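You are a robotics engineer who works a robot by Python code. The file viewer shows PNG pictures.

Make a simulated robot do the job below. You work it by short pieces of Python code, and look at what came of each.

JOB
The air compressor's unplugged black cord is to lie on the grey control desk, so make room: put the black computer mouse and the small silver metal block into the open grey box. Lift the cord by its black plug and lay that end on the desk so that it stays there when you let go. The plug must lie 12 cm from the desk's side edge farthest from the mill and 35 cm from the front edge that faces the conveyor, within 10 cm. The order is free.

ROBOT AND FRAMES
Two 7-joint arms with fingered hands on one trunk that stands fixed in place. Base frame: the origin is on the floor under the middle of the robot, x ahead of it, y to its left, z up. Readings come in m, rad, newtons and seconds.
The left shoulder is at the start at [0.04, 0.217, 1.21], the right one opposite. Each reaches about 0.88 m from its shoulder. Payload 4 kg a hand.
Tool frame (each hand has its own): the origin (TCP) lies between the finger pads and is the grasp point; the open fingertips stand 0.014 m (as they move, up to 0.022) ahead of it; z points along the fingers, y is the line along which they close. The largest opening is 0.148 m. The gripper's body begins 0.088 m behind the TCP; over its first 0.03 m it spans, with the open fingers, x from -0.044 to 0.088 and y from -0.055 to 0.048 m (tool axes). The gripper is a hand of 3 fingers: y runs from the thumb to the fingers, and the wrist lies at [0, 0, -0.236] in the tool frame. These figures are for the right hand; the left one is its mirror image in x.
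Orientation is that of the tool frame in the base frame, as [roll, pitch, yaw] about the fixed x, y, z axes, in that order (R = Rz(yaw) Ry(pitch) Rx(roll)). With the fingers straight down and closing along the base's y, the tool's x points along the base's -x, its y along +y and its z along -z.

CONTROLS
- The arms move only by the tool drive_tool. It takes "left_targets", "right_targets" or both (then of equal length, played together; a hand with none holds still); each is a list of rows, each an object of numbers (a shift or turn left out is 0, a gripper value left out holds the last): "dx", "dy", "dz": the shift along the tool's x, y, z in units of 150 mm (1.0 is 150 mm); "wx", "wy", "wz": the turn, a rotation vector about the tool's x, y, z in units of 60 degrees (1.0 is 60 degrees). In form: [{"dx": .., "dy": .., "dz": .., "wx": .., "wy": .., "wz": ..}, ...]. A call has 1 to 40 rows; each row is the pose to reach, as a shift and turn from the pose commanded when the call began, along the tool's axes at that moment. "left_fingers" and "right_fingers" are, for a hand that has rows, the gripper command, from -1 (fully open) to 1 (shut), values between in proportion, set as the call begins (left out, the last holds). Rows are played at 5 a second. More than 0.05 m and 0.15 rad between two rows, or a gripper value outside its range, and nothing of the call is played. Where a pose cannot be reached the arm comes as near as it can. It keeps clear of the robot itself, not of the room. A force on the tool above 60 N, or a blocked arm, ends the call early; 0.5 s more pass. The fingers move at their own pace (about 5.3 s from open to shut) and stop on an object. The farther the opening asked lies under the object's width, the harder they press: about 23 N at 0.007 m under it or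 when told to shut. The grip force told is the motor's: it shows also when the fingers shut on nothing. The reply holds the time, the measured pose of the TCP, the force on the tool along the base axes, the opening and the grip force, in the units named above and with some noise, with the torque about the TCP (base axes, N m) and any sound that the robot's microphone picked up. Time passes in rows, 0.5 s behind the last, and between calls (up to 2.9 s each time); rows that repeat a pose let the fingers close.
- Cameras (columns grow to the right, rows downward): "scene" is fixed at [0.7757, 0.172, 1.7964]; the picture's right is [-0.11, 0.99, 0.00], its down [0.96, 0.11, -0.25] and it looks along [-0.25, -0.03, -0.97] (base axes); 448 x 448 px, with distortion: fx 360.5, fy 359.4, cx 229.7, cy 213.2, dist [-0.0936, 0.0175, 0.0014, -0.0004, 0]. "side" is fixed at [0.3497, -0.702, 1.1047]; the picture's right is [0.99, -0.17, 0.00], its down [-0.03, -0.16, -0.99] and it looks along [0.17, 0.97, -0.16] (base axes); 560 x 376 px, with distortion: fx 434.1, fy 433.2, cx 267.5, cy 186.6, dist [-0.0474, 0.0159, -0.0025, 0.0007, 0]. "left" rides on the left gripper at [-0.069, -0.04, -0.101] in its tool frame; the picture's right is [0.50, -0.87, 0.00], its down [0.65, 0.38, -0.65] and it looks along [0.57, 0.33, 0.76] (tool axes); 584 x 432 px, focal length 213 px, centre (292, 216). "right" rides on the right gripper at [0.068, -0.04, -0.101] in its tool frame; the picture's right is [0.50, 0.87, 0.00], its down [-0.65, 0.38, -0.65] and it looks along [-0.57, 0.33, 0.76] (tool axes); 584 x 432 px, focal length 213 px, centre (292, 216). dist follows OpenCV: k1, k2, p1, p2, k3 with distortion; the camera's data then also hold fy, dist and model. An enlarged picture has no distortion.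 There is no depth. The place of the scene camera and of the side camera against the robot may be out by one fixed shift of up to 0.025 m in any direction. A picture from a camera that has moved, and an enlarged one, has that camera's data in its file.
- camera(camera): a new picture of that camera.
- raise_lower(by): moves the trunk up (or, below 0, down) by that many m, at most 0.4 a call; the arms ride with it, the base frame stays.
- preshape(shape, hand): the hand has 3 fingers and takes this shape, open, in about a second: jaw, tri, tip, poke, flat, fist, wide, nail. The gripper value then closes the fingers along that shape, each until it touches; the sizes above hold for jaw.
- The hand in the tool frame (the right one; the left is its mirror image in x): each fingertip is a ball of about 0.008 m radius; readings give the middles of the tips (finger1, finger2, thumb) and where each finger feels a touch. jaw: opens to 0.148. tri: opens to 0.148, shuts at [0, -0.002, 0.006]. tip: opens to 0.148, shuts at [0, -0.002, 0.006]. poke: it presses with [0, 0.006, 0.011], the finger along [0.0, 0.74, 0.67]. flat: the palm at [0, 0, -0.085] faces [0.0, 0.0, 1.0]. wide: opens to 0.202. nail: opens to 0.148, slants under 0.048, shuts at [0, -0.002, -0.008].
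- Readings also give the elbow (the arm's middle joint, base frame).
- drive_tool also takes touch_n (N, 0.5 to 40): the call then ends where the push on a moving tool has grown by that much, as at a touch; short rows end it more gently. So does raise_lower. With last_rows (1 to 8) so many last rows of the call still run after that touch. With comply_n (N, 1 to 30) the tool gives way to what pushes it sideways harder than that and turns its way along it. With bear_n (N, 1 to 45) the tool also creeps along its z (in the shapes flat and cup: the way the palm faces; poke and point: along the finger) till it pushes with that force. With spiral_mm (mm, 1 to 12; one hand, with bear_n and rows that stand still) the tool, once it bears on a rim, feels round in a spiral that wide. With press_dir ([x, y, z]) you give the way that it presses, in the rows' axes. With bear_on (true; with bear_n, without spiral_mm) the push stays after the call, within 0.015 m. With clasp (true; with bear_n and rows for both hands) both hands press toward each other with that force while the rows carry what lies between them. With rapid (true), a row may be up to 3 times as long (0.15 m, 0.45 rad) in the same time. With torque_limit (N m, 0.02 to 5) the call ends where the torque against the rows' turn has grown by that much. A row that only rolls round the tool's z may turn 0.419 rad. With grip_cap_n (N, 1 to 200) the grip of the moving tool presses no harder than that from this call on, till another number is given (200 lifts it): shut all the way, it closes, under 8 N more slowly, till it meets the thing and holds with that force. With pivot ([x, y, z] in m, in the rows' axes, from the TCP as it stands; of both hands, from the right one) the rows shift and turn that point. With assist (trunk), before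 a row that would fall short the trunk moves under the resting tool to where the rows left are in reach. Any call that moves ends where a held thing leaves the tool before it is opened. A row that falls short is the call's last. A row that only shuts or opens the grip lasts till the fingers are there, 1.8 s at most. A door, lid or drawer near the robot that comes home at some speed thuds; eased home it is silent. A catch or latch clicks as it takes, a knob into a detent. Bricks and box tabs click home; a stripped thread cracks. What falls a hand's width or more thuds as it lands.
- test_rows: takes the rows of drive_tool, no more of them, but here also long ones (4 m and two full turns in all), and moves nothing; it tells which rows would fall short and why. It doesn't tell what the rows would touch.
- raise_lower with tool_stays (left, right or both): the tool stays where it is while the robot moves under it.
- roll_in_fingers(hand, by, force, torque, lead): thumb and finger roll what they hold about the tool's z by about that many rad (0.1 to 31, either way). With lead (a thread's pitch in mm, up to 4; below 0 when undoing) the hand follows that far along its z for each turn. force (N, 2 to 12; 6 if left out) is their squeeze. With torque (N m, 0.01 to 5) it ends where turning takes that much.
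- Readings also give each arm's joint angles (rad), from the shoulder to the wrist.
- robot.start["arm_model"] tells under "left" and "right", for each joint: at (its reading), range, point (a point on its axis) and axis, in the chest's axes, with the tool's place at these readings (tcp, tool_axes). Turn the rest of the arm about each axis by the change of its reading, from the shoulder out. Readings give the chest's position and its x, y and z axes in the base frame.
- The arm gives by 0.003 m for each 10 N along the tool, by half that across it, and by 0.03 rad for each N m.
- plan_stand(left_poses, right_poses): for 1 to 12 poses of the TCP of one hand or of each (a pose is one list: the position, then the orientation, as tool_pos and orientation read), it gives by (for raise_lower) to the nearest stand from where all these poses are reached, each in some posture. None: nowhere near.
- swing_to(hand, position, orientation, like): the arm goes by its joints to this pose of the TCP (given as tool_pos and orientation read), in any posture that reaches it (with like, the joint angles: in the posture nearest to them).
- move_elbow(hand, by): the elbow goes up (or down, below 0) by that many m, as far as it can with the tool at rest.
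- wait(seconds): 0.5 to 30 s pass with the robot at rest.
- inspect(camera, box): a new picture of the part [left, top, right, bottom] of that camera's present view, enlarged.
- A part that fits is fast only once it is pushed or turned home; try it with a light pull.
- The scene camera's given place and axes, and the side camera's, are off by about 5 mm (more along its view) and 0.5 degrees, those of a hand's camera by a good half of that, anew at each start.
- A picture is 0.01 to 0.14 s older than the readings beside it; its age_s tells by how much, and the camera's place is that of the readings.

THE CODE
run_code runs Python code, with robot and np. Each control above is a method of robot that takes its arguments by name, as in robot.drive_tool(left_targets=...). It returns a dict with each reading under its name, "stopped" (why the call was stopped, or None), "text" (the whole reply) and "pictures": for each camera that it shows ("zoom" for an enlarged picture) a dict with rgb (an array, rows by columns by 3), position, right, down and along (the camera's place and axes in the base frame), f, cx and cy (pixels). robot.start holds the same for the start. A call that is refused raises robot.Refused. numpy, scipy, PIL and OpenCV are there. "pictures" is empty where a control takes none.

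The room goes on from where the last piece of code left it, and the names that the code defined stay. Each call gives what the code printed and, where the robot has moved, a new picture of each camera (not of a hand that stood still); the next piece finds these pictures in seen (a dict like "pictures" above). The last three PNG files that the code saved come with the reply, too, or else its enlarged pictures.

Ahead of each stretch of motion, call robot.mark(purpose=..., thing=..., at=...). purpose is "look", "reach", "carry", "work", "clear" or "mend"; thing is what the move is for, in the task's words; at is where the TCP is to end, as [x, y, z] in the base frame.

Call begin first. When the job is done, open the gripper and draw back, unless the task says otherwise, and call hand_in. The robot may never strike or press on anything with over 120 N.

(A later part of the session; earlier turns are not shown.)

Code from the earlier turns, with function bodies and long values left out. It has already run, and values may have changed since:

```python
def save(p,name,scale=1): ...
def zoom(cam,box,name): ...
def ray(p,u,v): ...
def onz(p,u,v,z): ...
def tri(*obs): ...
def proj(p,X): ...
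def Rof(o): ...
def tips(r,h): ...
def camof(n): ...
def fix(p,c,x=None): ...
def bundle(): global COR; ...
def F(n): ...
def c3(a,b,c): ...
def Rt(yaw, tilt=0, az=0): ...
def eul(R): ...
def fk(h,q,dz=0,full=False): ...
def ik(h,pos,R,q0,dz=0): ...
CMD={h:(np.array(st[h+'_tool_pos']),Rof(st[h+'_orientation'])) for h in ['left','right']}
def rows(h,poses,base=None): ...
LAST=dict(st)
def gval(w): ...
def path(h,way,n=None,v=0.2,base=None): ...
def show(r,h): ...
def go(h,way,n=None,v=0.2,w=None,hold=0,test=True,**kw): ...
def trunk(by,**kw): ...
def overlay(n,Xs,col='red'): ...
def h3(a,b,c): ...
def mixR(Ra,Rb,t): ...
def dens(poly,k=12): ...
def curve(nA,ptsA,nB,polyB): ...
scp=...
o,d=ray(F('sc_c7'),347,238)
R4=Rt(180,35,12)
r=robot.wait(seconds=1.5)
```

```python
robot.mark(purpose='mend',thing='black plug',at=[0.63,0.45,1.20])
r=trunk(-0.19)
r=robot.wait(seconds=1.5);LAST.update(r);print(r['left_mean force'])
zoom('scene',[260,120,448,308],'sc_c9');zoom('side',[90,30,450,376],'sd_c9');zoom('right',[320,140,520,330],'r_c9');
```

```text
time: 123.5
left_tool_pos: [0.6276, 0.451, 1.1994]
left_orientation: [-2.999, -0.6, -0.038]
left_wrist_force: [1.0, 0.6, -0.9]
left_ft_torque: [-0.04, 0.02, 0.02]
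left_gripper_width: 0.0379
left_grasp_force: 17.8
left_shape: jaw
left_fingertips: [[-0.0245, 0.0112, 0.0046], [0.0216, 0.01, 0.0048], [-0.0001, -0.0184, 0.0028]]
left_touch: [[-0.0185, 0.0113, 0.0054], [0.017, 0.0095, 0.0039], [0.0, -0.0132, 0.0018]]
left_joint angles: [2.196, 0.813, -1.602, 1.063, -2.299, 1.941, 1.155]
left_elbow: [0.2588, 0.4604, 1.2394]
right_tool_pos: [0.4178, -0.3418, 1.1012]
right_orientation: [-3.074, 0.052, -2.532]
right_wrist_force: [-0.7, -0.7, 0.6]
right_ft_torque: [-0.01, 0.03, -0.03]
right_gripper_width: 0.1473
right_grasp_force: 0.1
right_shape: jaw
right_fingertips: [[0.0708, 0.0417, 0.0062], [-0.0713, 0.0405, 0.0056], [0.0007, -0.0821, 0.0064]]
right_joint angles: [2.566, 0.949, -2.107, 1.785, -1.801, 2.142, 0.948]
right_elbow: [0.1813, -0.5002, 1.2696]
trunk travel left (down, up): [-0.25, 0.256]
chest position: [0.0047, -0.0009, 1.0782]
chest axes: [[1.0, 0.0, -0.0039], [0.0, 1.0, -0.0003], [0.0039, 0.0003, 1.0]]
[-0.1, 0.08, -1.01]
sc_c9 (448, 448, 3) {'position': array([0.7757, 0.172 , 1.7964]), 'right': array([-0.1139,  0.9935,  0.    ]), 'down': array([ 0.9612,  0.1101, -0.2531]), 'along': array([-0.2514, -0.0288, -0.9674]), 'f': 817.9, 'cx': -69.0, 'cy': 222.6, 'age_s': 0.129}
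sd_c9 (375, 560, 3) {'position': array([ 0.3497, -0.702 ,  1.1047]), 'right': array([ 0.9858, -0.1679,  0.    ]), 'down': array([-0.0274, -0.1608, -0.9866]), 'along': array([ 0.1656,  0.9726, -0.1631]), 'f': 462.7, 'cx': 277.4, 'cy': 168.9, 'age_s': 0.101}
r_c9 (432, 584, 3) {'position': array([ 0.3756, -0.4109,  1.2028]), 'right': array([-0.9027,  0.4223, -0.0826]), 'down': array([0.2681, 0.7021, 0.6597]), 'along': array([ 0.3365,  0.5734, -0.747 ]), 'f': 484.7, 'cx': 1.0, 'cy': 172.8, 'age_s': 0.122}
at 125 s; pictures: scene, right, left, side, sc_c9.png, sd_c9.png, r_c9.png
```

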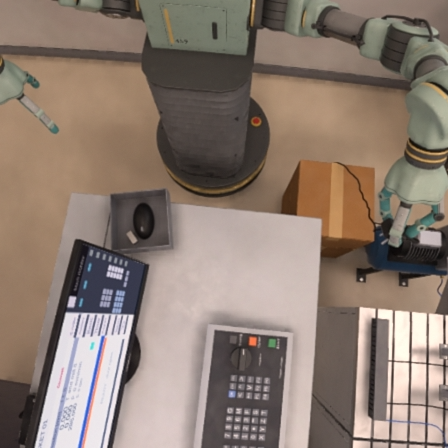

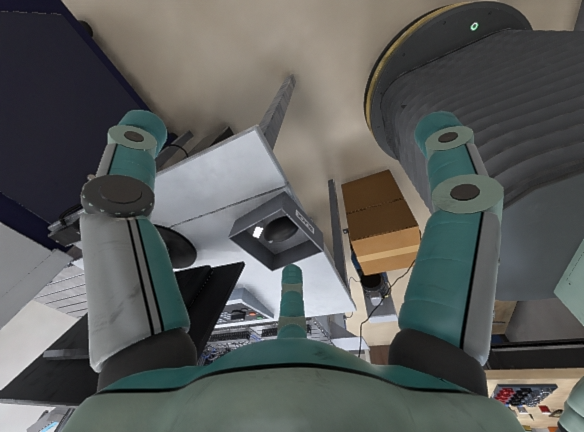

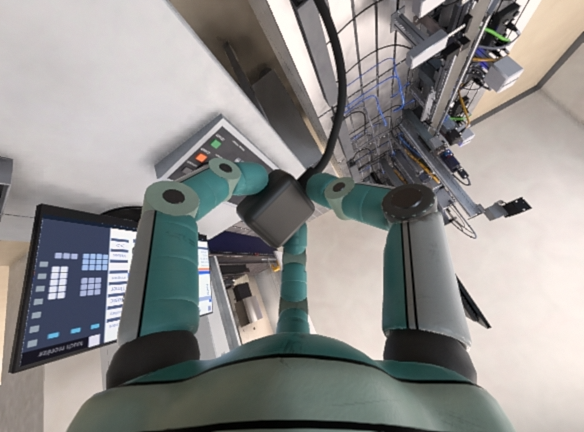

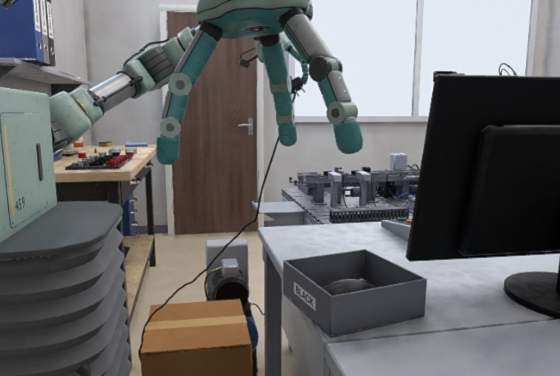

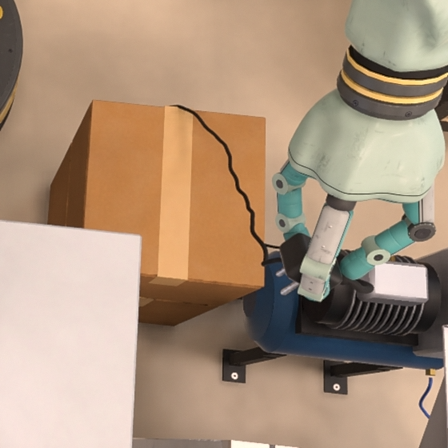

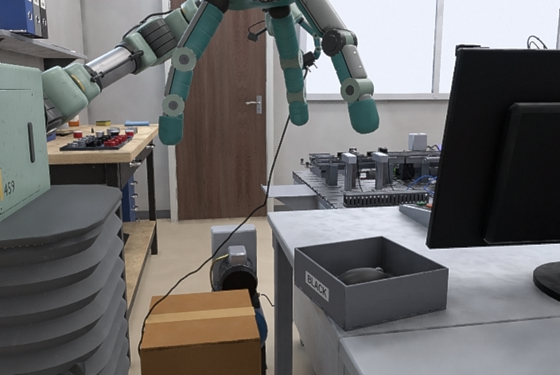

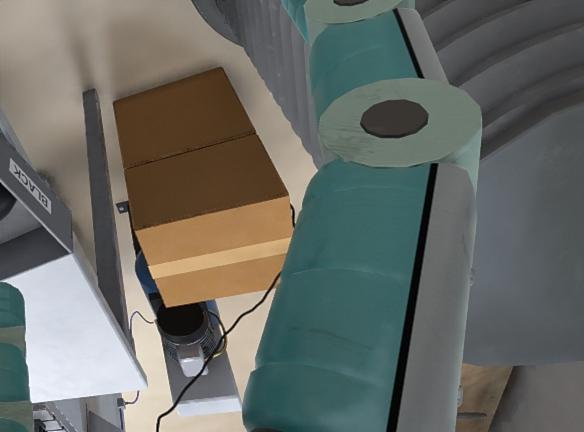

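```python
R5=Rt(226,11,-5)
robot.mark(purpose='mend',thing='black plug',at=[0.668,0.075,0.856])
r=go('left',[([0.612,0.35,1.19],Rt(188,32,8)),([0.645,0.18,1.075],Rt(208,22,0)),([0.675,0.09,0.93],Rt(222,14,-4))],n=22)
r=robot.wait(seconds=3);LAST.update(r);print(r['left_mean force'])
zoom('scene',[180,120,400,320],'sc_c9');zoom('side',[90,150,430,376],'sd_c9');zoom('right',[280,140,480,330],'r_c9');
```

```text
rows 22 err [-0.0012 -0.0011 -0.0009] [ 0.0003 -0.011  -0.4078]
stopped: None
time: 131.1
left_tool_pos: [0.6738, 0.0889, 0.9291]
left_orientation: [2.964, -0.169, 0.741]
left_wrist_force: [-0.4, 1.1, -0.5]
left_ft_torque: [0.04, 0.04, 0.0]
left_gripper_width: 0.0386
left_grasp_force: 18.0
left_shape: jaw
left_fingertips: [[-0.0245, 0.0112, 0.0046], [0.0216, 0.01, 0.0048], [-0.0002, -0.0187, 0.0022]]
left_touch: [[-0.0187, 0.0109, 0.0051], [0.0171, 0.0097, 0.0041], [-0.0024, -0.0156, 0.0059]]
left_joint angles: [1.639, 0.23, -1.4, 1.031, -2.393, 1.92, 2.464]
left_elbow: [0.4, 0.2733, 1.1101]
left joints allow a turn about the tool's z of: [5.585, -0.698]
trunk travel left (down, up): [-0.25, 0.256]
chest position: [0.0058, -0.0011, 1.0792]
[-0.15, 0.65, -0.75]
sc_c9 (448, 448, 3) {'position': array([0.7757, 0.172 , 1.7964]), 'right': array([-0.1139,  0.9935,  0.    ]), 'down': array([ 0.9612,  0.1101, -0.2531]), 'along': array([-0.2514, -0.0288, -0.9674]), 'f': 716.1, 'cx': 99.5, 'cy': 210.3, 'age_s': 0.127}
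sd_c9 (375, 560, 3) {'position': array([ 0.3497, -0.702 ,  1.1047]), 'right': array([ 0.9858, -0.1679,  0.    ]), 'down': array([-0.0274, -0.1608, -0.9866]), 'along': array([ 0.1656,  0.9726, -0.1631]), 'f': 702.8, 'cx': 292.8, 'cy': 60.5, 'age_s': 0.1}
r_c9 (432, 584, 3) {'position': array([ 0.3767, -0.412 ,  1.2006]), 'right': array([-0.9024,  0.4231, -0.0815]), 'down': array([0.2694, 0.7015, 0.6597]), 'along': array([ 0.3364,  0.5734, -0.7471]), 'f': 484.7, 'cx': 91.9, 'cy': 172.8, 'age_s': 0.12}
at 134 s; pictures: scene, left, side, sc_c9.png, sd_c9.png, r_c9.png
```

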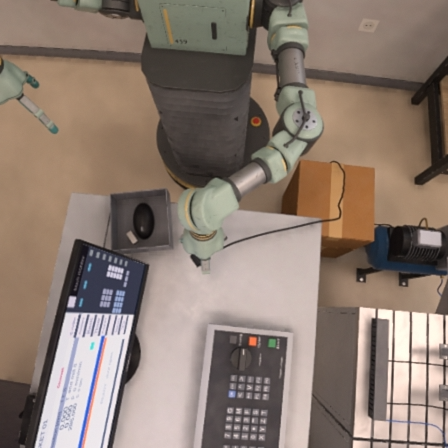

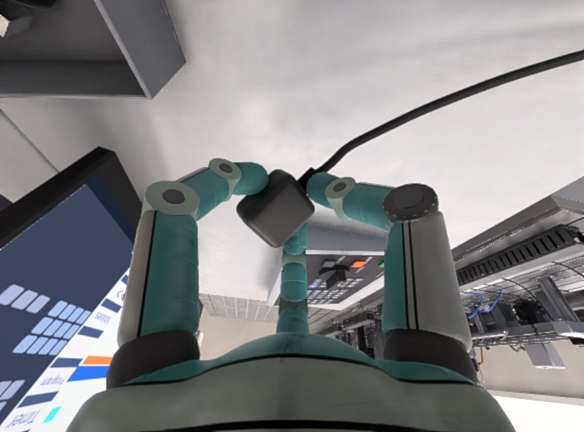

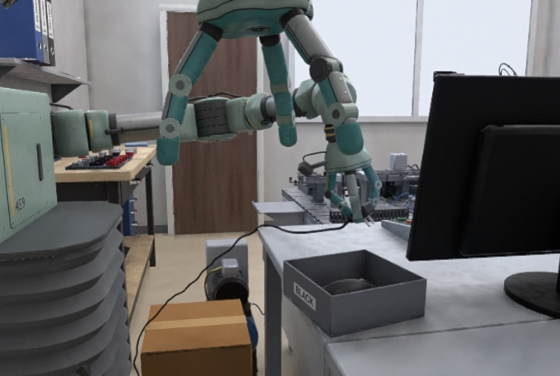

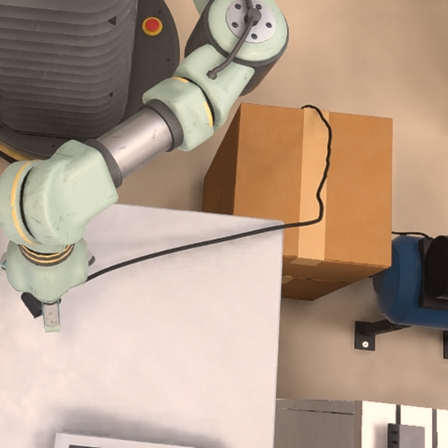

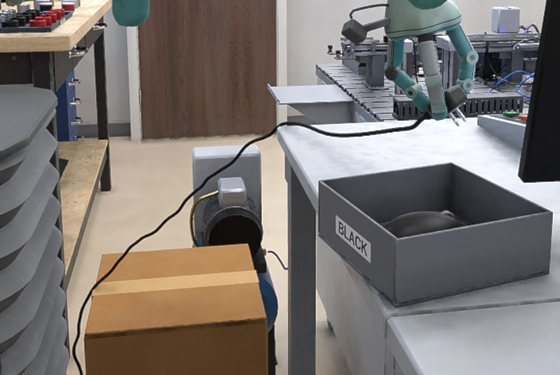

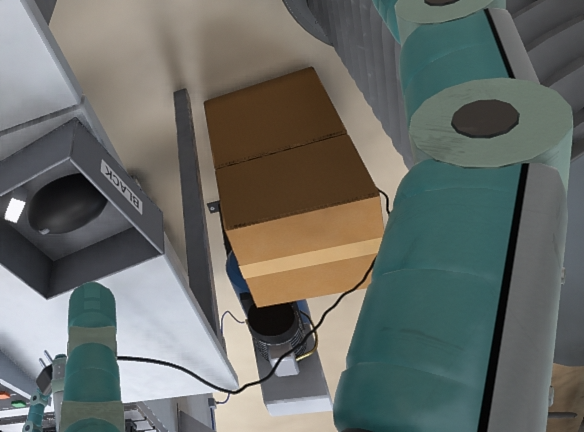

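```python
r=robot.wait(seconds=5);LAST.update(r);print(r['left_mean force'],r['right_mean force'])
zoom('scene',[280,150,380,250],'sc_c10');zoom('side',[220,195,313,257],'sd_c10');zoom('side',[100,270,260,376],'sd_c11');
```

```text
[-0.06, 0.39, -0.7] [-0.04, -0.01, -0.03]
sc_c10 (448, 448, 3) {'position': array([0.7757, 0.172 , 1.7964]), 'right': array([-0.1139,  0.9935,  0.    ]), 'down': array([ 0.9612,  0.1101, -0.2531]), 'along': array([-0.2514, -0.0288, -0.9674]), 'f': 1568.5, 'cx': -219.5, 'cy': 283.4, 'age_s': 0.111}
sd_c10 (375, 560, 3) {'position': array([ 0.3497, -0.702 ,  1.1047]), 'right': array([ 0.9858, -0.1679,  0.    ]), 'down': array([-0.0274, -0.1608, -0.9866]), 'along': array([ 0.1656,  0.9726, -0.1631]), 'f': 2606.9, 'cx': 285.9, 'cy': -50.4, 'age_s': 0.117}
sd_c11 (375, 560, 3) {'position': array([ 0.3497, -0.702 ,  1.1047]), 'right': array([ 0.9858, -0.1679,  0.    ]), 'down': array([-0.0274, -0.1608, -0.9866]), 'along': array([ 0.1656,  0.9726, -0.1631]), 'f': 1485.4, 'cx': 584.6, 'cy': -287.0, 'age_s': 0.117}
at 139 s; pictures: scene, side, sc_c10.png, sd_c10.png, sd_c11.png
```

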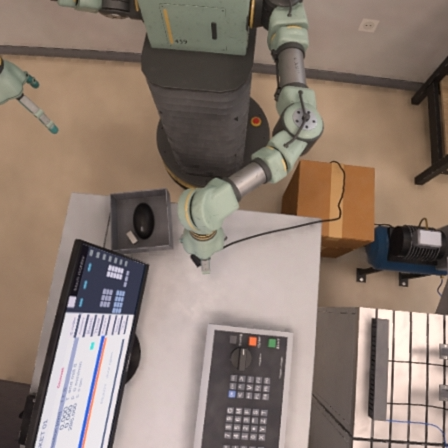

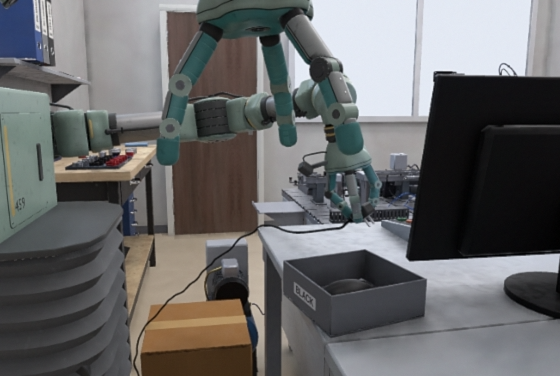

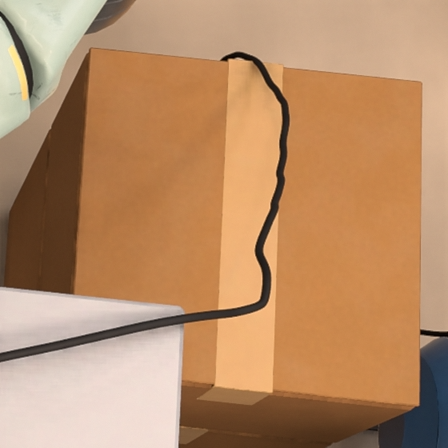

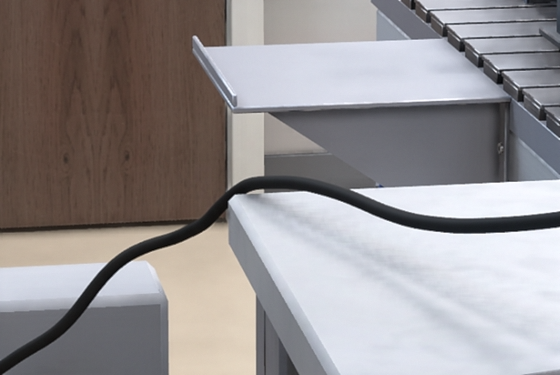

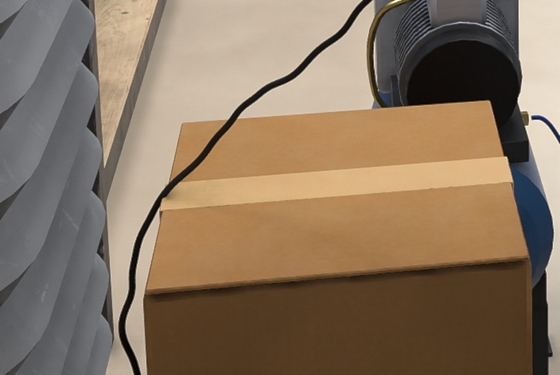

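```python
scp=[(0,358),(60,345),(120,331),(183,319),(230,314),(258,306),(266,290),(266,272),(260,252),(268,228),(277,200),(281,170),(286,130),(283,100),(266,75),(250,58),(238,54),(224,59)]
c=curve('sd_c10',[(450,225),(400,217),(360,201),(320,188),(290,183),(262,182),(240,188),(220,205),(190,232),(140,250),(100,282),(55,333),(5,365)],'sc_c10',scp)
c=curve('sd_c11',[(340,35),(290,77),(245,105),(205,155),(165,195),(140,245),(130,290),(123,328)],'sc_c10',scp)
c=curve('sd_c9',[(424,117),(412,126),(385,131),(360,134),(330,134)],'sc_c9',[(80,282),(92,277),(110,268),(140,259),(180,248),(220,239)])
```

```text
(450, 225) [  0. 358.] (array([0.5812, 0.2773, 0.8439]), [0.01, 0.01])
(400, 217) [  0. 358.] (array([0.5714, 0.2805, 0.844 ]), [0.0, 0.0])
(360, 201) [ 50. 347.] (array([0.5611, 0.3113, 0.843 ]), [0.0003, 0.0003])
(320, 188) [ 95. 337.] (array([0.5503, 0.3396, 0.8414]), [0.0003, 0.0003])
(290, 183) [136. 328.] (array([0.5414, 0.3655, 0.8375]), [0.0004, 0.0004])
(262, 182) [167. 322.] (array([0.5333, 0.3865, 0.8326]), [0.0003, 0.0003])
(240, 188) [199. 317.] (array([0.5265, 0.4081, 0.8248]), [0.0002, 0.0002])
(220, 205) [218. 315.] (array([0.5201, 0.4238, 0.813 ]), [0.0003, 0.0003])
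(190, 232) [246. 309.] (array([0.5093, 0.4469, 0.7946]), [0.0001, 0.0001])
(140, 250) [266. 286.] (array([0.488 , 0.4628, 0.7826]), [0.0001, 0.0001])
(100, 282) [264. 265.] (array([0.4694, 0.4652, 0.7675]), [0.0, 0.0])
(55, 333) [262. 246.] (array([0.4482, 0.4704, 0.7425]), [0.0003, 0.0003])
(5, 365) [270. 223.] (array([0.4252, 0.48  , 0.7251]), [0.0004, 0.0004])
len [0.0103 0.0428 0.0731 0.1008 0.1238 0.1478 0.1684 0.1999 0.229  0.2531
 0.2863 0.3167]
(340, 35) [281. 172.] (array([0.3549, 0.511 , 0.6435]), [0.0002, 0.0002])
(290, 77) [285. 140.] (array([0.3116, 0.5253, 0.603 ]), [0.0002, 0.0002])
(245, 105) [284. 108.] (array([0.2729, 0.531 , 0.578 ]), [0.0004, 0.0004])
(205, 155) [274.  88.] (array([0.237 , 0.5355, 0.5331]), [0.0, 0.0])
(165, 195) [229.  57.] (array([0.2066, 0.4987, 0.5179]), [0.0001, 0.0001])
(140, 245) [253.  61.] (array([0.1789, 0.5373, 0.454 ]), [0.0, 0.0])
(130, 290) [263.  72.] (array([0.1645, 0.5632, 0.3981]), [0.0, 0.0])
(123, 328) [272.  83.] (array([0.1534, 0.5858, 0.3485]), [0.0004, 0.0004])
len [0.061  0.1074 0.1651 0.2152 0.2948 0.3581 0.4137]
(424, 117) [ 80. 282.] (array([0.6581, 0.1223, 0.9046]), [0.008, 0.008])
(412, 126) [ 80. 282.] (array([0.6501, 0.1242, 0.8916]), [0.0015, 0.0015])
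(385, 131) [107. 270.] (array([0.6264, 0.1574, 0.8771]), [0.0004, 0.0004])
(360, 134) [140. 259.] (array([0.6046, 0.1999, 0.8624]), [0.0002, 0.0002])
(330, 134) [187. 246.] (array([0.577 , 0.2626, 0.8465]), [0.0001, 0.0001])
len [0.0154 0.0587 0.1086 0.179 ]
at 139 s; pictures: none, as the robot has not moved
```

```python
wayA=[([0.70,0.24,1.14],Rt(212,38,2)),([0.765,0.41,1.305],Rt(205,66,10))]
wayB=[([0.745,0.42,1.17],Rt(203,48,10))]
ps=path('left',wayA,n=18);ps+=path('left',wayB,n=10,base=ps[-1])
t=robot.test_rows(left_targets=rows('left',ps))['text'];print(t)
q=np.array(LAST['left_joint angles'])
for p,R in ps[1::3]:
    q,e_,_=ik('left',p,R,q,-0.129);print(p,q.round(2),round(e_,4),fk('left',q,-0.129,True)[2][[3,5]].round(2).tolist())
if 'every row' in t:
    robot.mark(purpose='mend',thing='black plug',at=[0.745,0.42,1.17])
    r=go('left',wayA,n=18)
    r=go('left',wayB,n=10)
    r=robot.wait(seconds=3);LAST.update(r);print(r['left_mean force'])
    zoom('scene',[260,140,448,328],'sc_c9');zoom('side',[90,30,450,376],'sd_c9');zoom('right',[290,160,490,350],'r_c9');
```

```text
every row is in reach
left fingertips at the last pose, as now bent (base frame): [[0.738, 0.402, 1.15], [0.765, 0.418, 1.184], [0.741, 0.438, 1.164]]
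[0.6755 0.1016 0.9493] [ 1.66  0.25 -1.4   1.04 -2.39  1.92  2.44] 0.0 [[0.4, 0.28, 1.12], [0.61, 0.11, 1.18]]
[0.6819 0.1538 1.0291] [ 1.77  0.39 -1.39  1.17 -2.41  1.91  2.36] 0.0 [[0.38, 0.33, 1.16], [0.58, 0.16, 1.24]]
[0.6942 0.2143 1.1093] [ 1.88  0.49 -1.38  1.19 -2.42  1.87  2.23] 0.0 [[0.36, 0.36, 1.19], [0.56, 0.21, 1.3]]
[0.7111 0.28   1.1844] [ 1.97  0.57 -1.36  1.13 -2.45  1.76  2.08] 0.0 [[0.34, 0.39, 1.21], [0.55, 0.27, 1.35]]
[0.7378 0.3495 1.2529] [ 2.01  0.58 -1.32  0.96 -2.47  1.58  1.92] 0.0 [[0.33, 0.39, 1.22], [0.54, 0.32, 1.39]]
[0.7631 0.4059 1.3017] [ 2.03  0.55 -1.27  0.73 -2.46  1.35  1.77] 0.0 [[0.33, 0.38, 1.23], [0.55, 0.37, 1.4]]
[0.7631 0.411  1.2921] [ 2.02  0.56 -1.27  0.73 -2.45  1.35  1.76] 0.0 [[0.33, 0.39, 1.23], [0.55, 0.37, 1.39]]
[0.755  0.415  1.2375] [ 1.98  0.61 -1.31  0.81 -2.43  1.45  1.74] 0.0 [[0.33, 0.4, 1.21], [0.56, 0.38, 1.37]]
[0.7469 0.419  1.1829] [ 1.94  0.64 -1.34  0.84 -2.4   1.53  1.71] 0.0 [[0.33, 0.41, 1.2], [0.57, 0.39, 1.34]]
rows 18 err [-0.0002 -0.001  -0.0024] [ 0.0791  0.0723 -0.1459]
stopped: None
time: 144.2
left_tool_pos: [0.7648, 0.409, 1.3026]
left_orientation: [2.619, -1.081, 0.751]
left_wrist_force: [-0.1, -0.3, -0.2]
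left_ft_torque: [-0.07, 0.06, 0.06]
left_gripper_width: 0.0374
left_grasp_force: 17.4
left_shape: jaw
left_fingertips: [[-0.0245, 0.0112, 0.0046], [0.0216, 0.01, 0.0048], [0.0002, -0.0185, 0.0029]]
left_touch: [[-0.0188, 0.0107, 0.0054], [0.0168, 0.0108, 0.0044], [-0.0012, -0.0154, 0.0062]]
left_joint angles: [2.037, 0.564, -1.262, 0.75, -2.464, 1.346, 1.773]
left_elbow: [0.324, 0.3876, 1.234]
left joints allow a turn about the tool's z of: [4.887, -1.396]
trunk travel left (down, up): [-0.25, 0.256]
chest position: [0.006, 0.0003, 1.0802]
rows 10 err [ 0.0011  0.0009 -0.002 ] [-0.2831  0.2836 -0.1014]
stopped: None
time: 146.9
left_tool_pos: [0.7461, 0.4209, 1.168]
left_orientation: [2.894, -0.803, 0.507]
left_wrist_force: [-0.1, 0.5, -1.4]
left_ft_torque: [-0.04, 0.02, 0.02]
left_gripper_width: 0.0386
left_grasp_force: 18.0
left_shape: jaw
left_fingertips: [[-0.0245, 0.0112, 0.0046], [0.0216, 0.01, 0.0048], [-0.0001, -0.0186, 0.0017]]
left_touch: [[-0.0183, 0.0112, 0.0048], [0.0175, 0.0098, 0.0038], [-0.0014, -0.0142, 0.0033]]
left_joint angles: [1.929, 0.658, -1.347, 0.873, -2.398, 1.559, 1.703]
left_elbow: [0.3237, 0.4178, 1.1936]
left joints allow a turn about the tool's z of: [4.712, -1.396]
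trunk travel left (down, up): [-0.25, 0.256]
chest position: [0.0061, 0.0004, 1.0802]
[-0.24, -0.06, -1.17]
sc_c9 (448, 448, 3) {'position': array([0.7757, 0.172 , 1.7964]), 'right': array([-0.1139,  0.9935,  0.    ]), 'down': array([ 0.9612,  0.1101, -0.2531]), 'along': array([-0.2514, -0.0288, -0.9674]), 'f': 816.4, 'cx': -68.9, 'cy': 174.8, 'age_s': 0.11}
sd_c9 (375, 560, 3) {'position': array([ 0.3497, -0.702 ,  1.1047]), 'right': array([ 0.9858, -0.1679,  0.    ]), 'down': array([-0.0274, -0.1608, -0.9866]), 'along': array([ 0.1656,  0.9726, -0.1631]), 'f': 462.7, 'cx': 277.4, 'cy': 168.9, 'age_s': 0.116}
r_c9 (432, 584, 3) {'position': array([ 0.3766, -0.4098,  1.202 ]), 'right': array([-0.9026,  0.4226, -0.082 ]), 'down': array([0.2689, 0.7023, 0.6591]), 'along': array([ 0.3362,  0.5729, -0.7475]), 'f': 484.7, 'cx': 69.2, 'cy': 127.3, 'age_s': 0.103}
at 150 s; pictures: scene, left, side, sc_c9.png, sd_c9.png, r_c9.png
```

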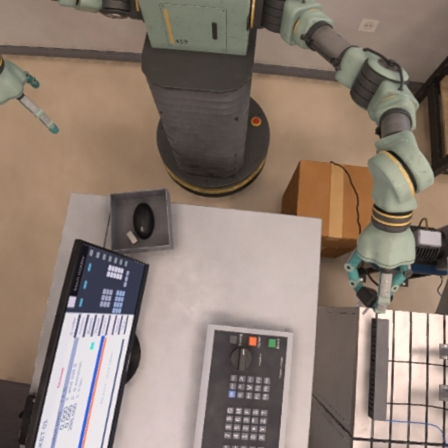

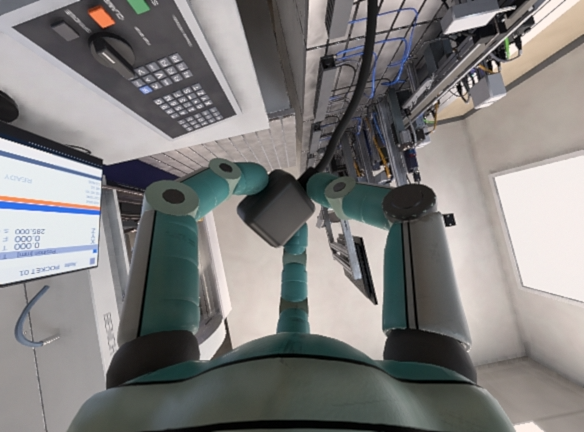

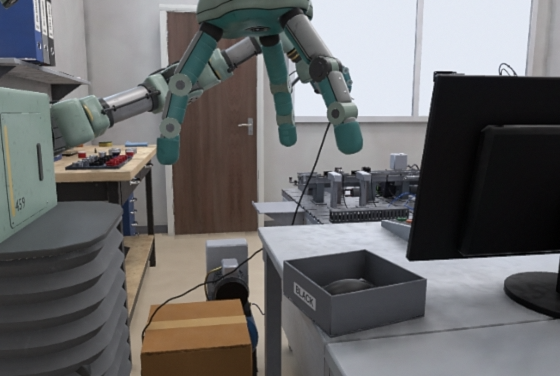

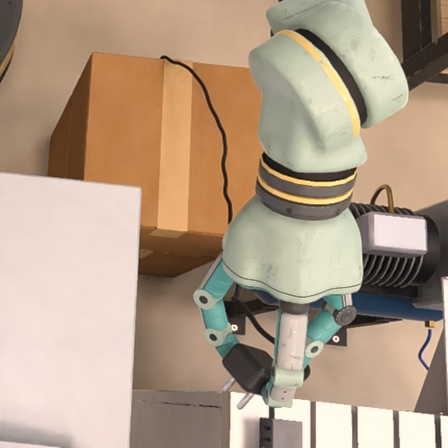

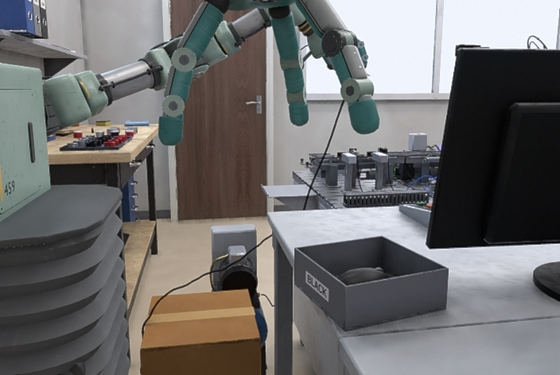

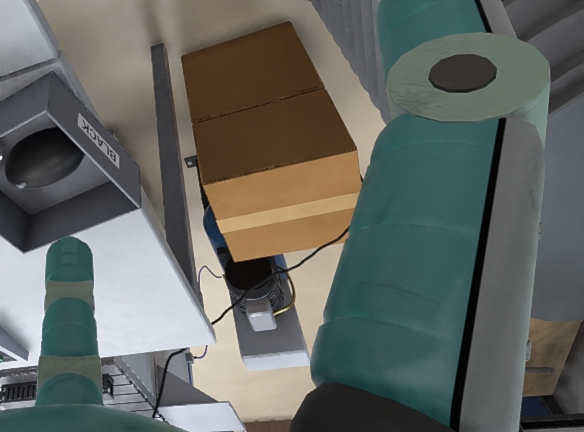

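```python
def meas(n=4,s=5):
    v=[]
    for i in range(n):
        r=robot.wait(seconds=s);LAST.update(r);v.append(r['left_mean force']+r['right_mean force'])
    v=np.array(v);print(v,'\nmean',v.mean(0));return v.mean(0)[:3]
meas()
zoom('side',[110,180,330,376],'sd_c12');
```

```text
[[-0.09  0.09 -1.25  0.13 -0.07  0.01]
 [-0.3  -0.02 -1.12 -0.04  0.03  0.03]
 [-0.12 -0.13 -1.22 -0.05 -0.02  0.05]
 [-0.22  0.11 -1.2  -0.12 -0.09 -0.05]] 
mean [-0.1825  0.0125 -1.1975 -0.02   -0.0375  0.01  ]
sd_c12 (375, 560, 3) {'position': array([ 0.3497, -0.702 ,  1.1047]), 'right': array([ 0.9858, -0.1679,  0.    ]), 'down': array([-0.0274, -0.1608, -0.9866]), 'along': array([ 0.1656,  0.9726, -0.1631]), 'f': 814.8, 'cx': 371.1, 'cy': 12.4, 'age_s': 0.119}
at 170 s; pictures: scene, side, sd_c12.png
```

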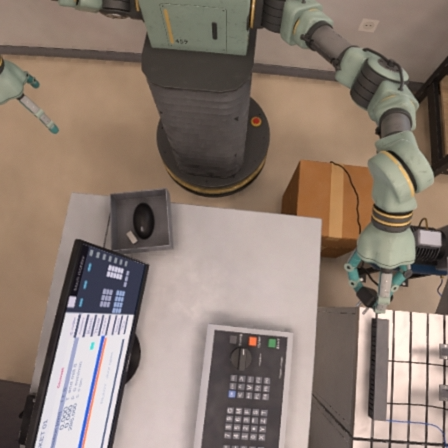

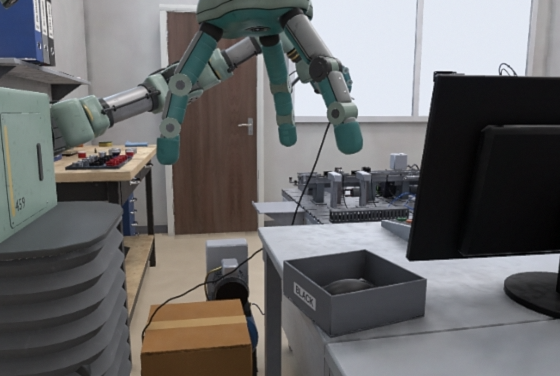

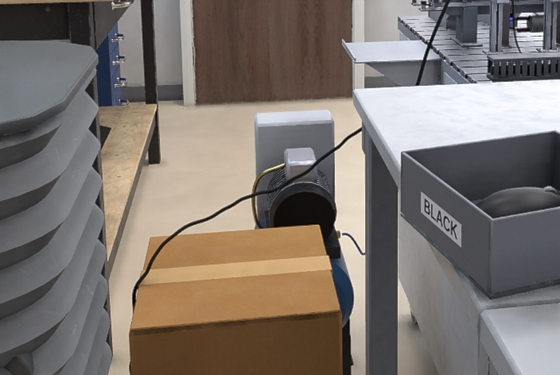

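```python
R6=Rt(185,9,-20)
robot.mark(purpose='carry',thing='black plug',at=[0.658,0.07,0.856])
r=go('left',[([0.735,0.30,1.135],Rt(198,38,5)),([0.70,0.135,1.04],Rt(191,24,-5)),([0.672,0.052,0.92],Rt(186,13,-15)),([0.66,0.062,0.872],R6)],n=24)
meas(2)
zoom('scene',[180,140,400,340],'sc_c9');zoom('side',[90,150,430,376],'sd_c9');zoom('right',[230,160,430,330],'r_c9');
```

```text
rows 24 err [-0.0008 -0.0014  0.0004] [-0.0595  0.182  -0.237 ]
stopped: None
time: 176.2
left_tool_pos: [0.6592, 0.0606, 0.8724]
left_orientation: [3.074, -0.139, 0.088]
left_wrist_force: [0.3, 0.1, -0.5]
left_ft_torque: [0.05, 0.0, 0.01]
left_gripper_width: 0.0379
left_grasp_force: 17.5
left_shape: jaw
left_fingertips: [[-0.0245, 0.0112, 0.0046], [0.0216, 0.01, 0.0048], [-0.0005, -0.0187, 0.0035]]
left_touch: [[-0.0189, 0.0114, 0.0054], [0.0177, 0.0104, 0.0041], [-0.0009, -0.0161, 0.0067]]
left_joint angles: [1.585, 0.182, -1.485, 0.979, -2.248, 1.822, 1.878]
left_elbow: [0.4007, 0.2522, 1.0913]
left joints allow a turn about the tool's z of: [4.887, -1.396]
trunk travel left (down, up): [-0.25, 0.256]
chest position: [0.0057, -0.0013, 1.0794]
[[ 0.06  0.1  -0.71 -0.1  -0.11 -0.03]
 [-0.03 -0.01 -0.58 -0.01  0.04  0.06]] 
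mean [ 0.015  0.045 -0.645 -0.055 -0.035  0.015]
sc_c9 (448, 448, 3) {'position': array([0.7757, 0.172 , 1.7964]), 'right': array([-0.1139,  0.9935,  0.    ]), 'down': array([ 0.9612,  0.1101, -0.2531]), 'along': array([-0.2514, -0.0288, -0.9674]), 'f': 713.8, 'cx': 99.6, 'cy': 168.9, 'age_s': 0.111}
sd_c9 (375, 560, 3) {'position': array([ 0.3497, -0.702 ,  1.1047]), 'right': array([ 0.9858, -0.1679,  0.    ]), 'down': array([-0.0274, -0.1608, -0.9866]), 'along': array([ 0.1656,  0.9726, -0.1631]), 'f': 702.8, 'cx': 292.8, 'cy': 60.5, 'age_s': 0.117}
r_c9 (432, 584, 3) {'position': array([ 0.3771, -0.4111,  1.2015]), 'right': array([-0.9026,  0.4225, -0.0829]), 'down': array([0.2672, 0.7008, 0.6614]), 'along': array([ 0.3375,  0.5748, -0.7454]), 'f': 541.7, 'cx': 195.4, 'cy': 142.3, 'age_s': 0.104}
at 186 s; pictures: scene, left, side, sc_c9.png, sd_c9.png, r_c9.png
```

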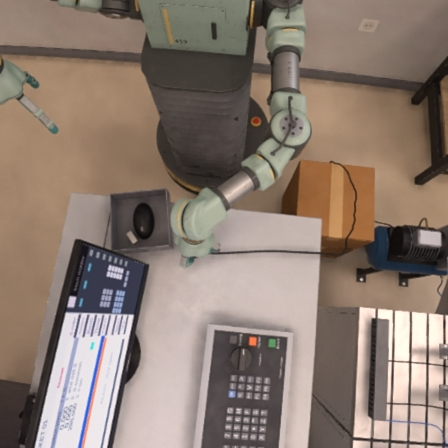

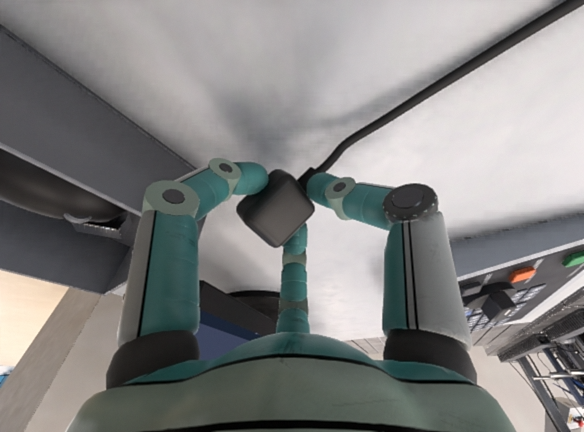

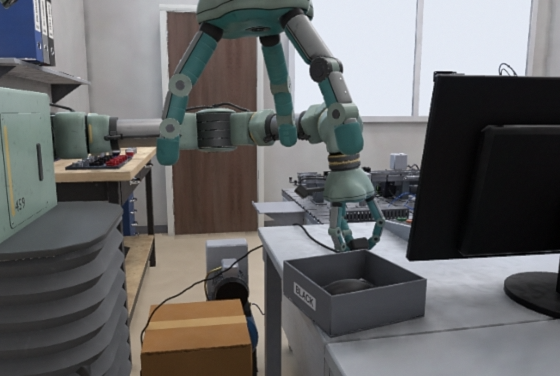

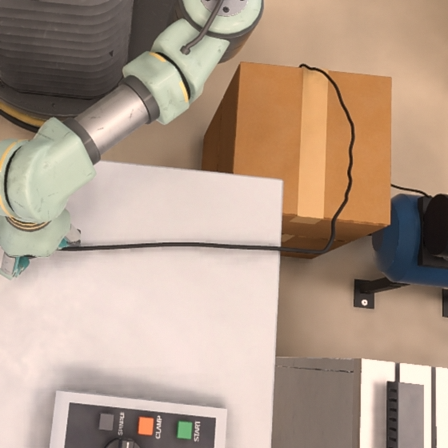

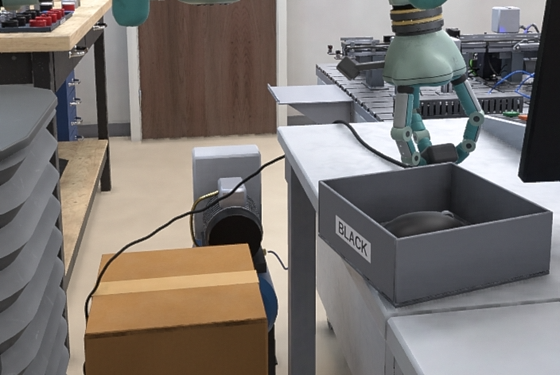

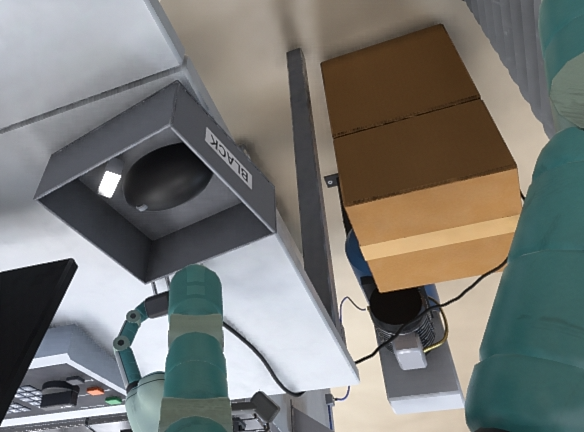

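```python
r=go('left',[([0.657,0.068,0.851],R6)],n=6,touch_n=2.0)
zoom('side',[290,190,400,264],'sd_r0')
if r['left_tool_pos'][2]<0.863:
    robot.mark(purpose='clear',thing='black plug',at=[0.50,0.22,1.06])
    r=go('left',[CMD['left']],n=1,w=0.064,test=False)
    zoom('left',[200,110,380,280],'l_r1')
    r=robot.wait(seconds=3);LAST.update(r);show(r,'left')
    zoom('left',[200,110,380,280],'l_r2');
```

```text
rows 6 err [-0.001  -0.0012  0.0062] [-0.0083  0.2442 -0.1717]
stopped: stopped in row 6 (left hand): the force on the tool changed by as much as was asked; the commanded pose now lies on the row's line, as far along as the tool got
time: 188.0
left_tool_pos: [0.656, 0.0668, 0.8572]
left_orientation: [3.075, -0.138, 0.089]
left_wrist_force: [0.0, 0.7, 0.5]
left_ft_torque: [0.15, 0.03, -0.02]
left_gripper_width: 0.0383
left_grasp_force: 18.5
left_shape: jaw
left_fingertips: [[-0.0235, 0.0124, 0.0051], [0.0225, 0.0115, 0.0039], [0.0, -0.0187, 0.0016]]
left_touch: [[-0.0195, 0.0123, 0.0052], [0.0163, 0.0107, 0.0034], [-0.0035, -0.0167, 0.0095]]
left_joint angles: [1.541, 0.195, -1.449, 1.005, -2.3, 1.829, 1.883]
left_elbow: [0.4039, 0.2588, 1.0751]
left joints allow a turn about the tool's z of: [4.887, -1.396]
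trunk travel left (down, up): [-0.25, 0.255]
chest position: [0.0043, -0.0006, 1.0815]
stopped in row 6 (left hand): the force on the tool changed by as much as was asked; the commanded pose now lies on the row's line, as far along as the tool got
sd_r0 (375, 560, 3) {'position': array([ 0.3497, -0.702 ,  1.1047]), 'right': array([ 0.9858, -0.1679,  0.    ]), 'down': array([-0.0274, -0.1608, -0.9866]), 'along': array([ 0.1656,  0.9726, -0.1631]), 'f': 2181.8, 'cx': -111.6, 'cy': -17.4, 'age_s': 0.118}
rows 1 err [ 0.0002  0.     -0.0001] [-0.1593 -0.1293  0.0335]
stopped: None
time: 189.5
left_tool_pos: [0.6562, 0.0668, 0.8571]
left_orientation: [3.072, -0.14, 0.09]
left_wrist_force: [0.5, 0.1, -0.2]
left_mean force: [0.04, 0.36, 0.16]
left_ft_torque: [-0.03, 0.0, -0.01]
left_gripper_width: 0.0652
left_grasp_force: 0.1
left_shape: jaw
left_fingertips: [[-0.0355, 0.019, 0.0056], [0.0345, 0.0203, 0.0068], [0.0004, -0.0412, 0.006]]
left_touch: [-, -, [-0.0011, -0.0345, 0.0082]]
left_joint angles: [1.541, 0.197, -1.447, 1.007, -2.3, 1.827, 1.883]
left_elbow: [0.4039, 0.2588, 1.0751]
left joints allow a turn about the tool's z of: [4.887, -1.396]
trunk travel left (down, up): [-0.25, 0.255]
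chest position: [0.0043, -0.0007, 1.0815]
l_r1 (432, 584, 3) {'position': array([0.572 , 0.1039, 0.9475]), 'right': array([0.425 , 0.9052, 0.0102]), 'down': array([ 0.5826, -0.2822,  0.7622]), 'along': array([ 0.6927, -0.318 , -0.6473]), 'f': 541.7, 'cx': 297.1, 'cy': 269.4, 'age_s': 0.12}
stopped: None
time: 193.3
left_tool_pos: [0.6563, 0.0667, 0.8572]
left_orientation: [3.072, -0.14, 0.09]
left_wrist_force: [-0.9, 0.6, -0.8]
left_mean force: [0.04, 0.25, 0.01]
left_ft_torque: [-0.03, -0.02, -0.01]
left_gripper_width: 0.0641
left_grasp_force: 0.0
left_shape: jaw
left_fingertips: [[-0.0355, 0.019, 0.0056], [0.0345, 0.0203, 0.0068], [0.0001, -0.0399, 0.0059]]
left_joint angles: [1.541, 0.197, -1.447, 1.007, -2.3, 1.826, 1.883]
left_elbow: [0.4039, 0.2588, 1.0751]
trunk travel left (down, up): [-0.25, 0.255]
chest position: [0.0044, -0.0008, 1.0815]
l_r2 (432, 584, 3) {'position': array([0.5721, 0.1038, 0.9475]), 'right': array([0.4252, 0.9051, 0.0101]), 'down': array([ 0.5824, -0.2822,  0.7623]), 'along': array([ 0.6928, -0.3183, -0.6471]), 'f': 541.7, 'cx': 297.1, 'cy': 269.4, 'age_s': 0.115}
at 193 s; pictures: scene, left, side, sd_r0.png, l_r1.png, l_r2.png
```

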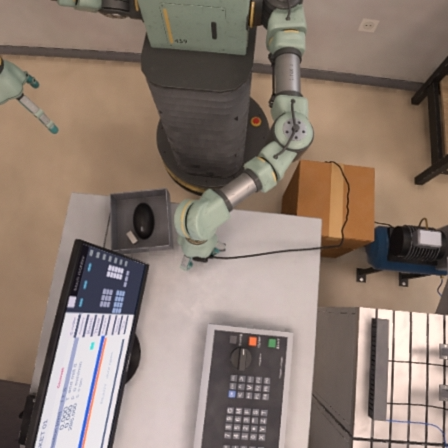

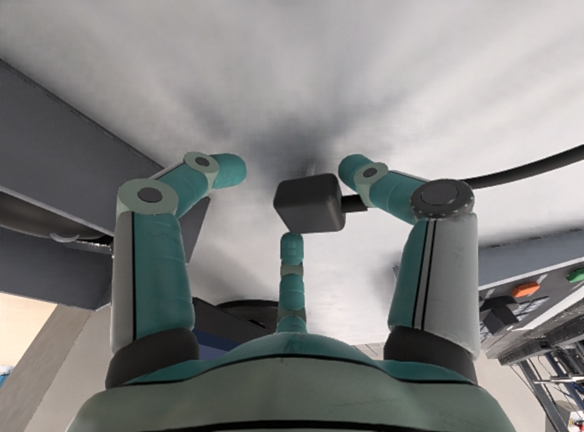

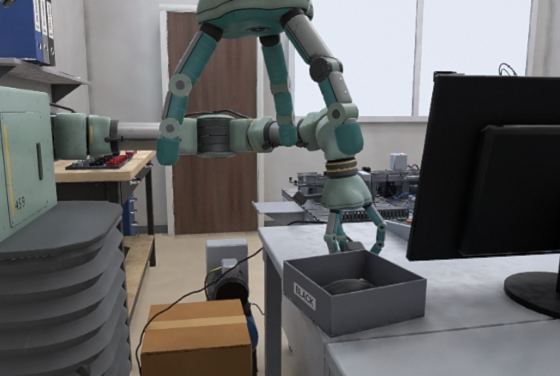

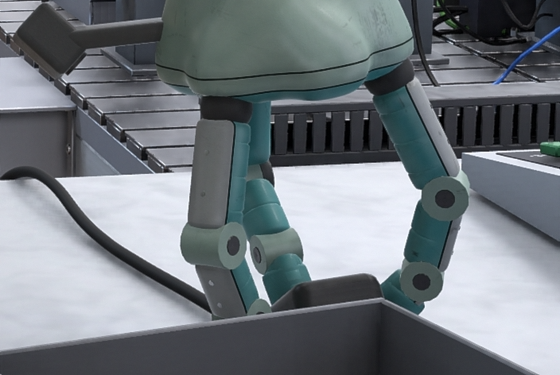

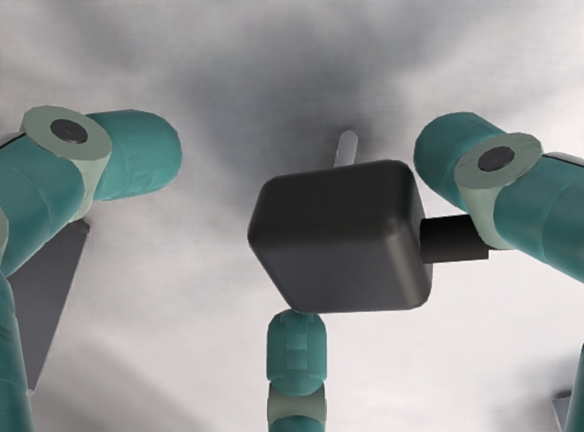

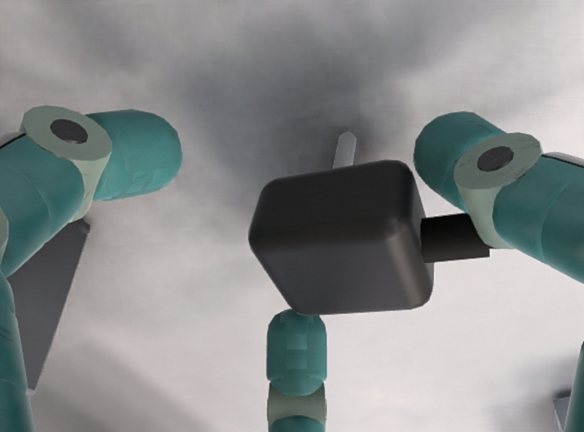

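```python
meas(3);print(LAST.get('left_touch'),[l for l in LAST['text'].split('\n') if 'touch' in l])
zoom('left',[270,135,400,231],'l_r3');zoom('scene',[165,215,240,290],'sc_r3');zoom('side',[270,200,400,287],'sd_r3');
```

```text
[[ 0.12  0.2  -0.08 -0.09  0.15  0.07]
 [ 0.02  0.19 -0.07 -0.02  0.04  0.06]
 [ 0.04  0.36 -0.09  0.03 -0.08 -0.06]] 
mean [ 0.06    0.25   -0.08   -0.0267  0.0367  0.0233]
[None, None, [-0.0011, -0.0345, 0.0082]] []
l_r3 (432, 584, 3) {'position': array([0.5721, 0.1038, 0.9475]), 'right': array([0.4253, 0.905 , 0.0101]), 'down': array([ 0.5824, -0.2822,  0.7623]), 'along': array([ 0.6927, -0.3183, -0.6471]), 'f': 957.6, 'cx': 98.8, 'cy': 364.2, 'age_s': 0.101}
sc_r3 (448, 448, 3) {'position': array([0.7757, 0.172 , 1.7964]), 'right': array([-0.1139,  0.9935,  0.    ]), 'down': array([ 0.9612,  0.1101, -0.2531]), 'along': array([-0.2514, -0.0288, -0.9674]), 'f': 2133.5, 'cx': 386.1, 'cy': -10.9, 'age_s': 0.128}
sd_r3 (375, 560, 3) {'position': array([ 0.3497, -0.702 ,  1.1047]), 'right': array([ 0.9858, -0.1679,  0.    ]), 'down': array([-0.0274, -0.1608, -0.9866]), 'along': array([ 0.1656,  0.9726, -0.1631]), 'f': 1850.5, 'cx': -9.9, 'cy': -57.5, 'age_s': 0.1}
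at 208 s; pictures: scene, side, l_r3.png, sc_r3.png, sd_r3.png
```

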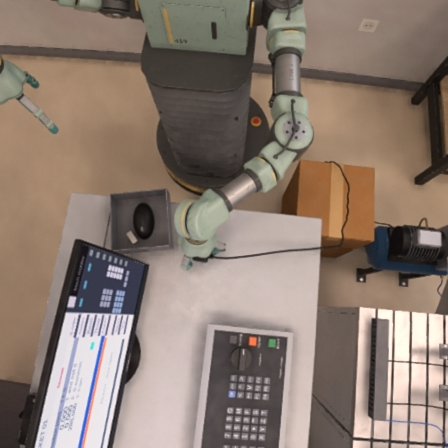

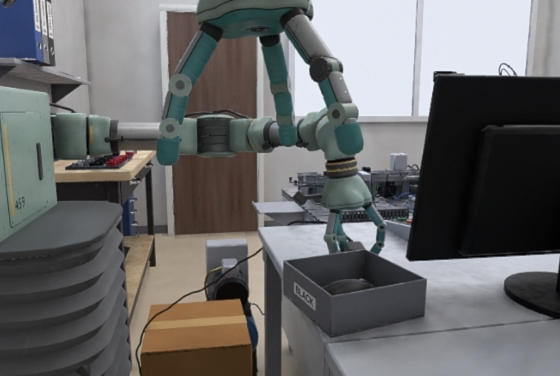

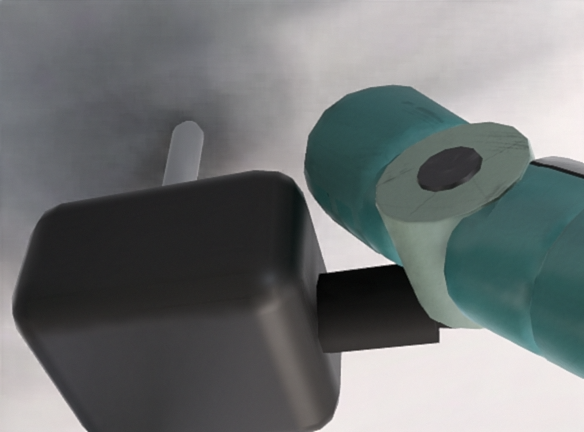

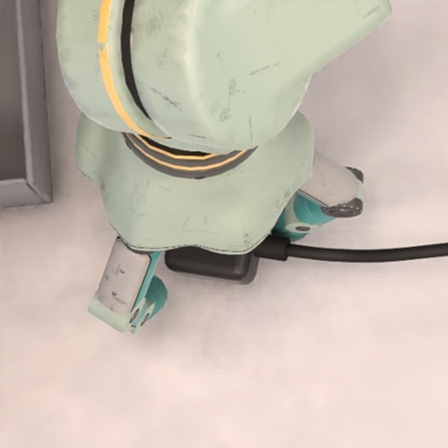

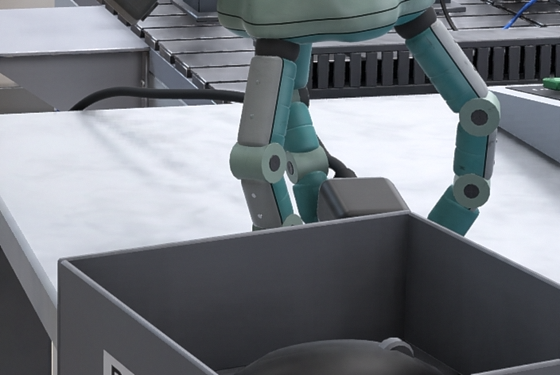

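```python
p0,R0_=CMD['left']
robot.mark(purpose='clear',thing='black plug',at=(p0+[0,0.015,0]).tolist())
r=go('left',[(p0+[0.0,0.015,0.0],R0_)],n=10,test=False)
zoom('left',[200,110,400,258],'l_r4');zoom('scene',[165,215,240,290],'sc_r4')
meas(2);zoom('side',[270,200,400,287],'sd_r4');
```

```text
rows 10 err [ 0.0022 -0.0025 -0.0007] [-0.1593 -0.1293  0.0335]
stopped: None
time: 210.7
left_tool_pos: [0.6582, 0.0793, 0.8565]
left_orientation: [3.072, -0.14, 0.09]
left_wrist_force: [-1.2, -0.2, 0.5]
left_ft_torque: [0.0, 0.0, -0.04]
left_gripper_width: 0.0641
left_grasp_force: 0.0
left_shape: jaw
left_fingertips: [[-0.0355, 0.019, 0.0056], [0.0345, 0.0203, 0.0068], [0.0001, -0.0399, 0.0059]]
left_joint angles: [1.539, 0.234, -1.447, 1.033, -2.295, 1.824, 1.873]
left_elbow: [0.4045, 0.2713, 1.074]
left joints allow a turn about the tool's z of: [4.887, -1.396]
trunk travel left (down, up): [-0.25, 0.255]
chest position: [0.0044, -0.0007, 1.0815]
l_r4 (432, 584, 3) {'position': array([0.5707, 0.1189, 0.9444]), 'right': array([0.4241, 0.9055, 0.0114]), 'down': array([ 0.5825, -0.2823,  0.7622]), 'along': array([ 0.6934, -0.3166, -0.6472]), 'f': 622.2, 'cx': 268.6, 'cy': 309.4, 'age_s': 0.114}
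sc_r4 (448, 448, 3) {'position': array([0.7757, 0.172 , 1.7964]), 'right': array([-0.1139,  0.9935,  0.    ]), 'down': array([ 0.9612,  0.1101, -0.2531]), 'along': array([-0.2514, -0.0288, -0.9674]), 'f': 2133.5, 'cx': 386.1, 'cy': -10.9, 'age_s': 0.107}
[[ 0.05  0.06  0.01 -0.05  0.03 -0.22]
 [ 0.03  0.14 -0.04  0.15 -0.06 -0.03]] 
mean [ 0.04   0.1   -0.015  0.05  -0.015 -0.125]
sd_r4 (375, 560, 3) {'position': array([ 0.3497, -0.702 ,  1.1047]), 'right': array([ 0.9858, -0.1679,  0.    ]), 'down': array([-0.0274, -0.1608, -0.9866]), 'along': array([ 0.1656,  0.9726, -0.1631]), 'f': 1850.5, 'cx': -9.9, 'cy': -57.5, 'age_s': 0.115}
at 221 s; pictures: scene, left, side, l_r4.png, sc_r4.png, sd_r4.png
```

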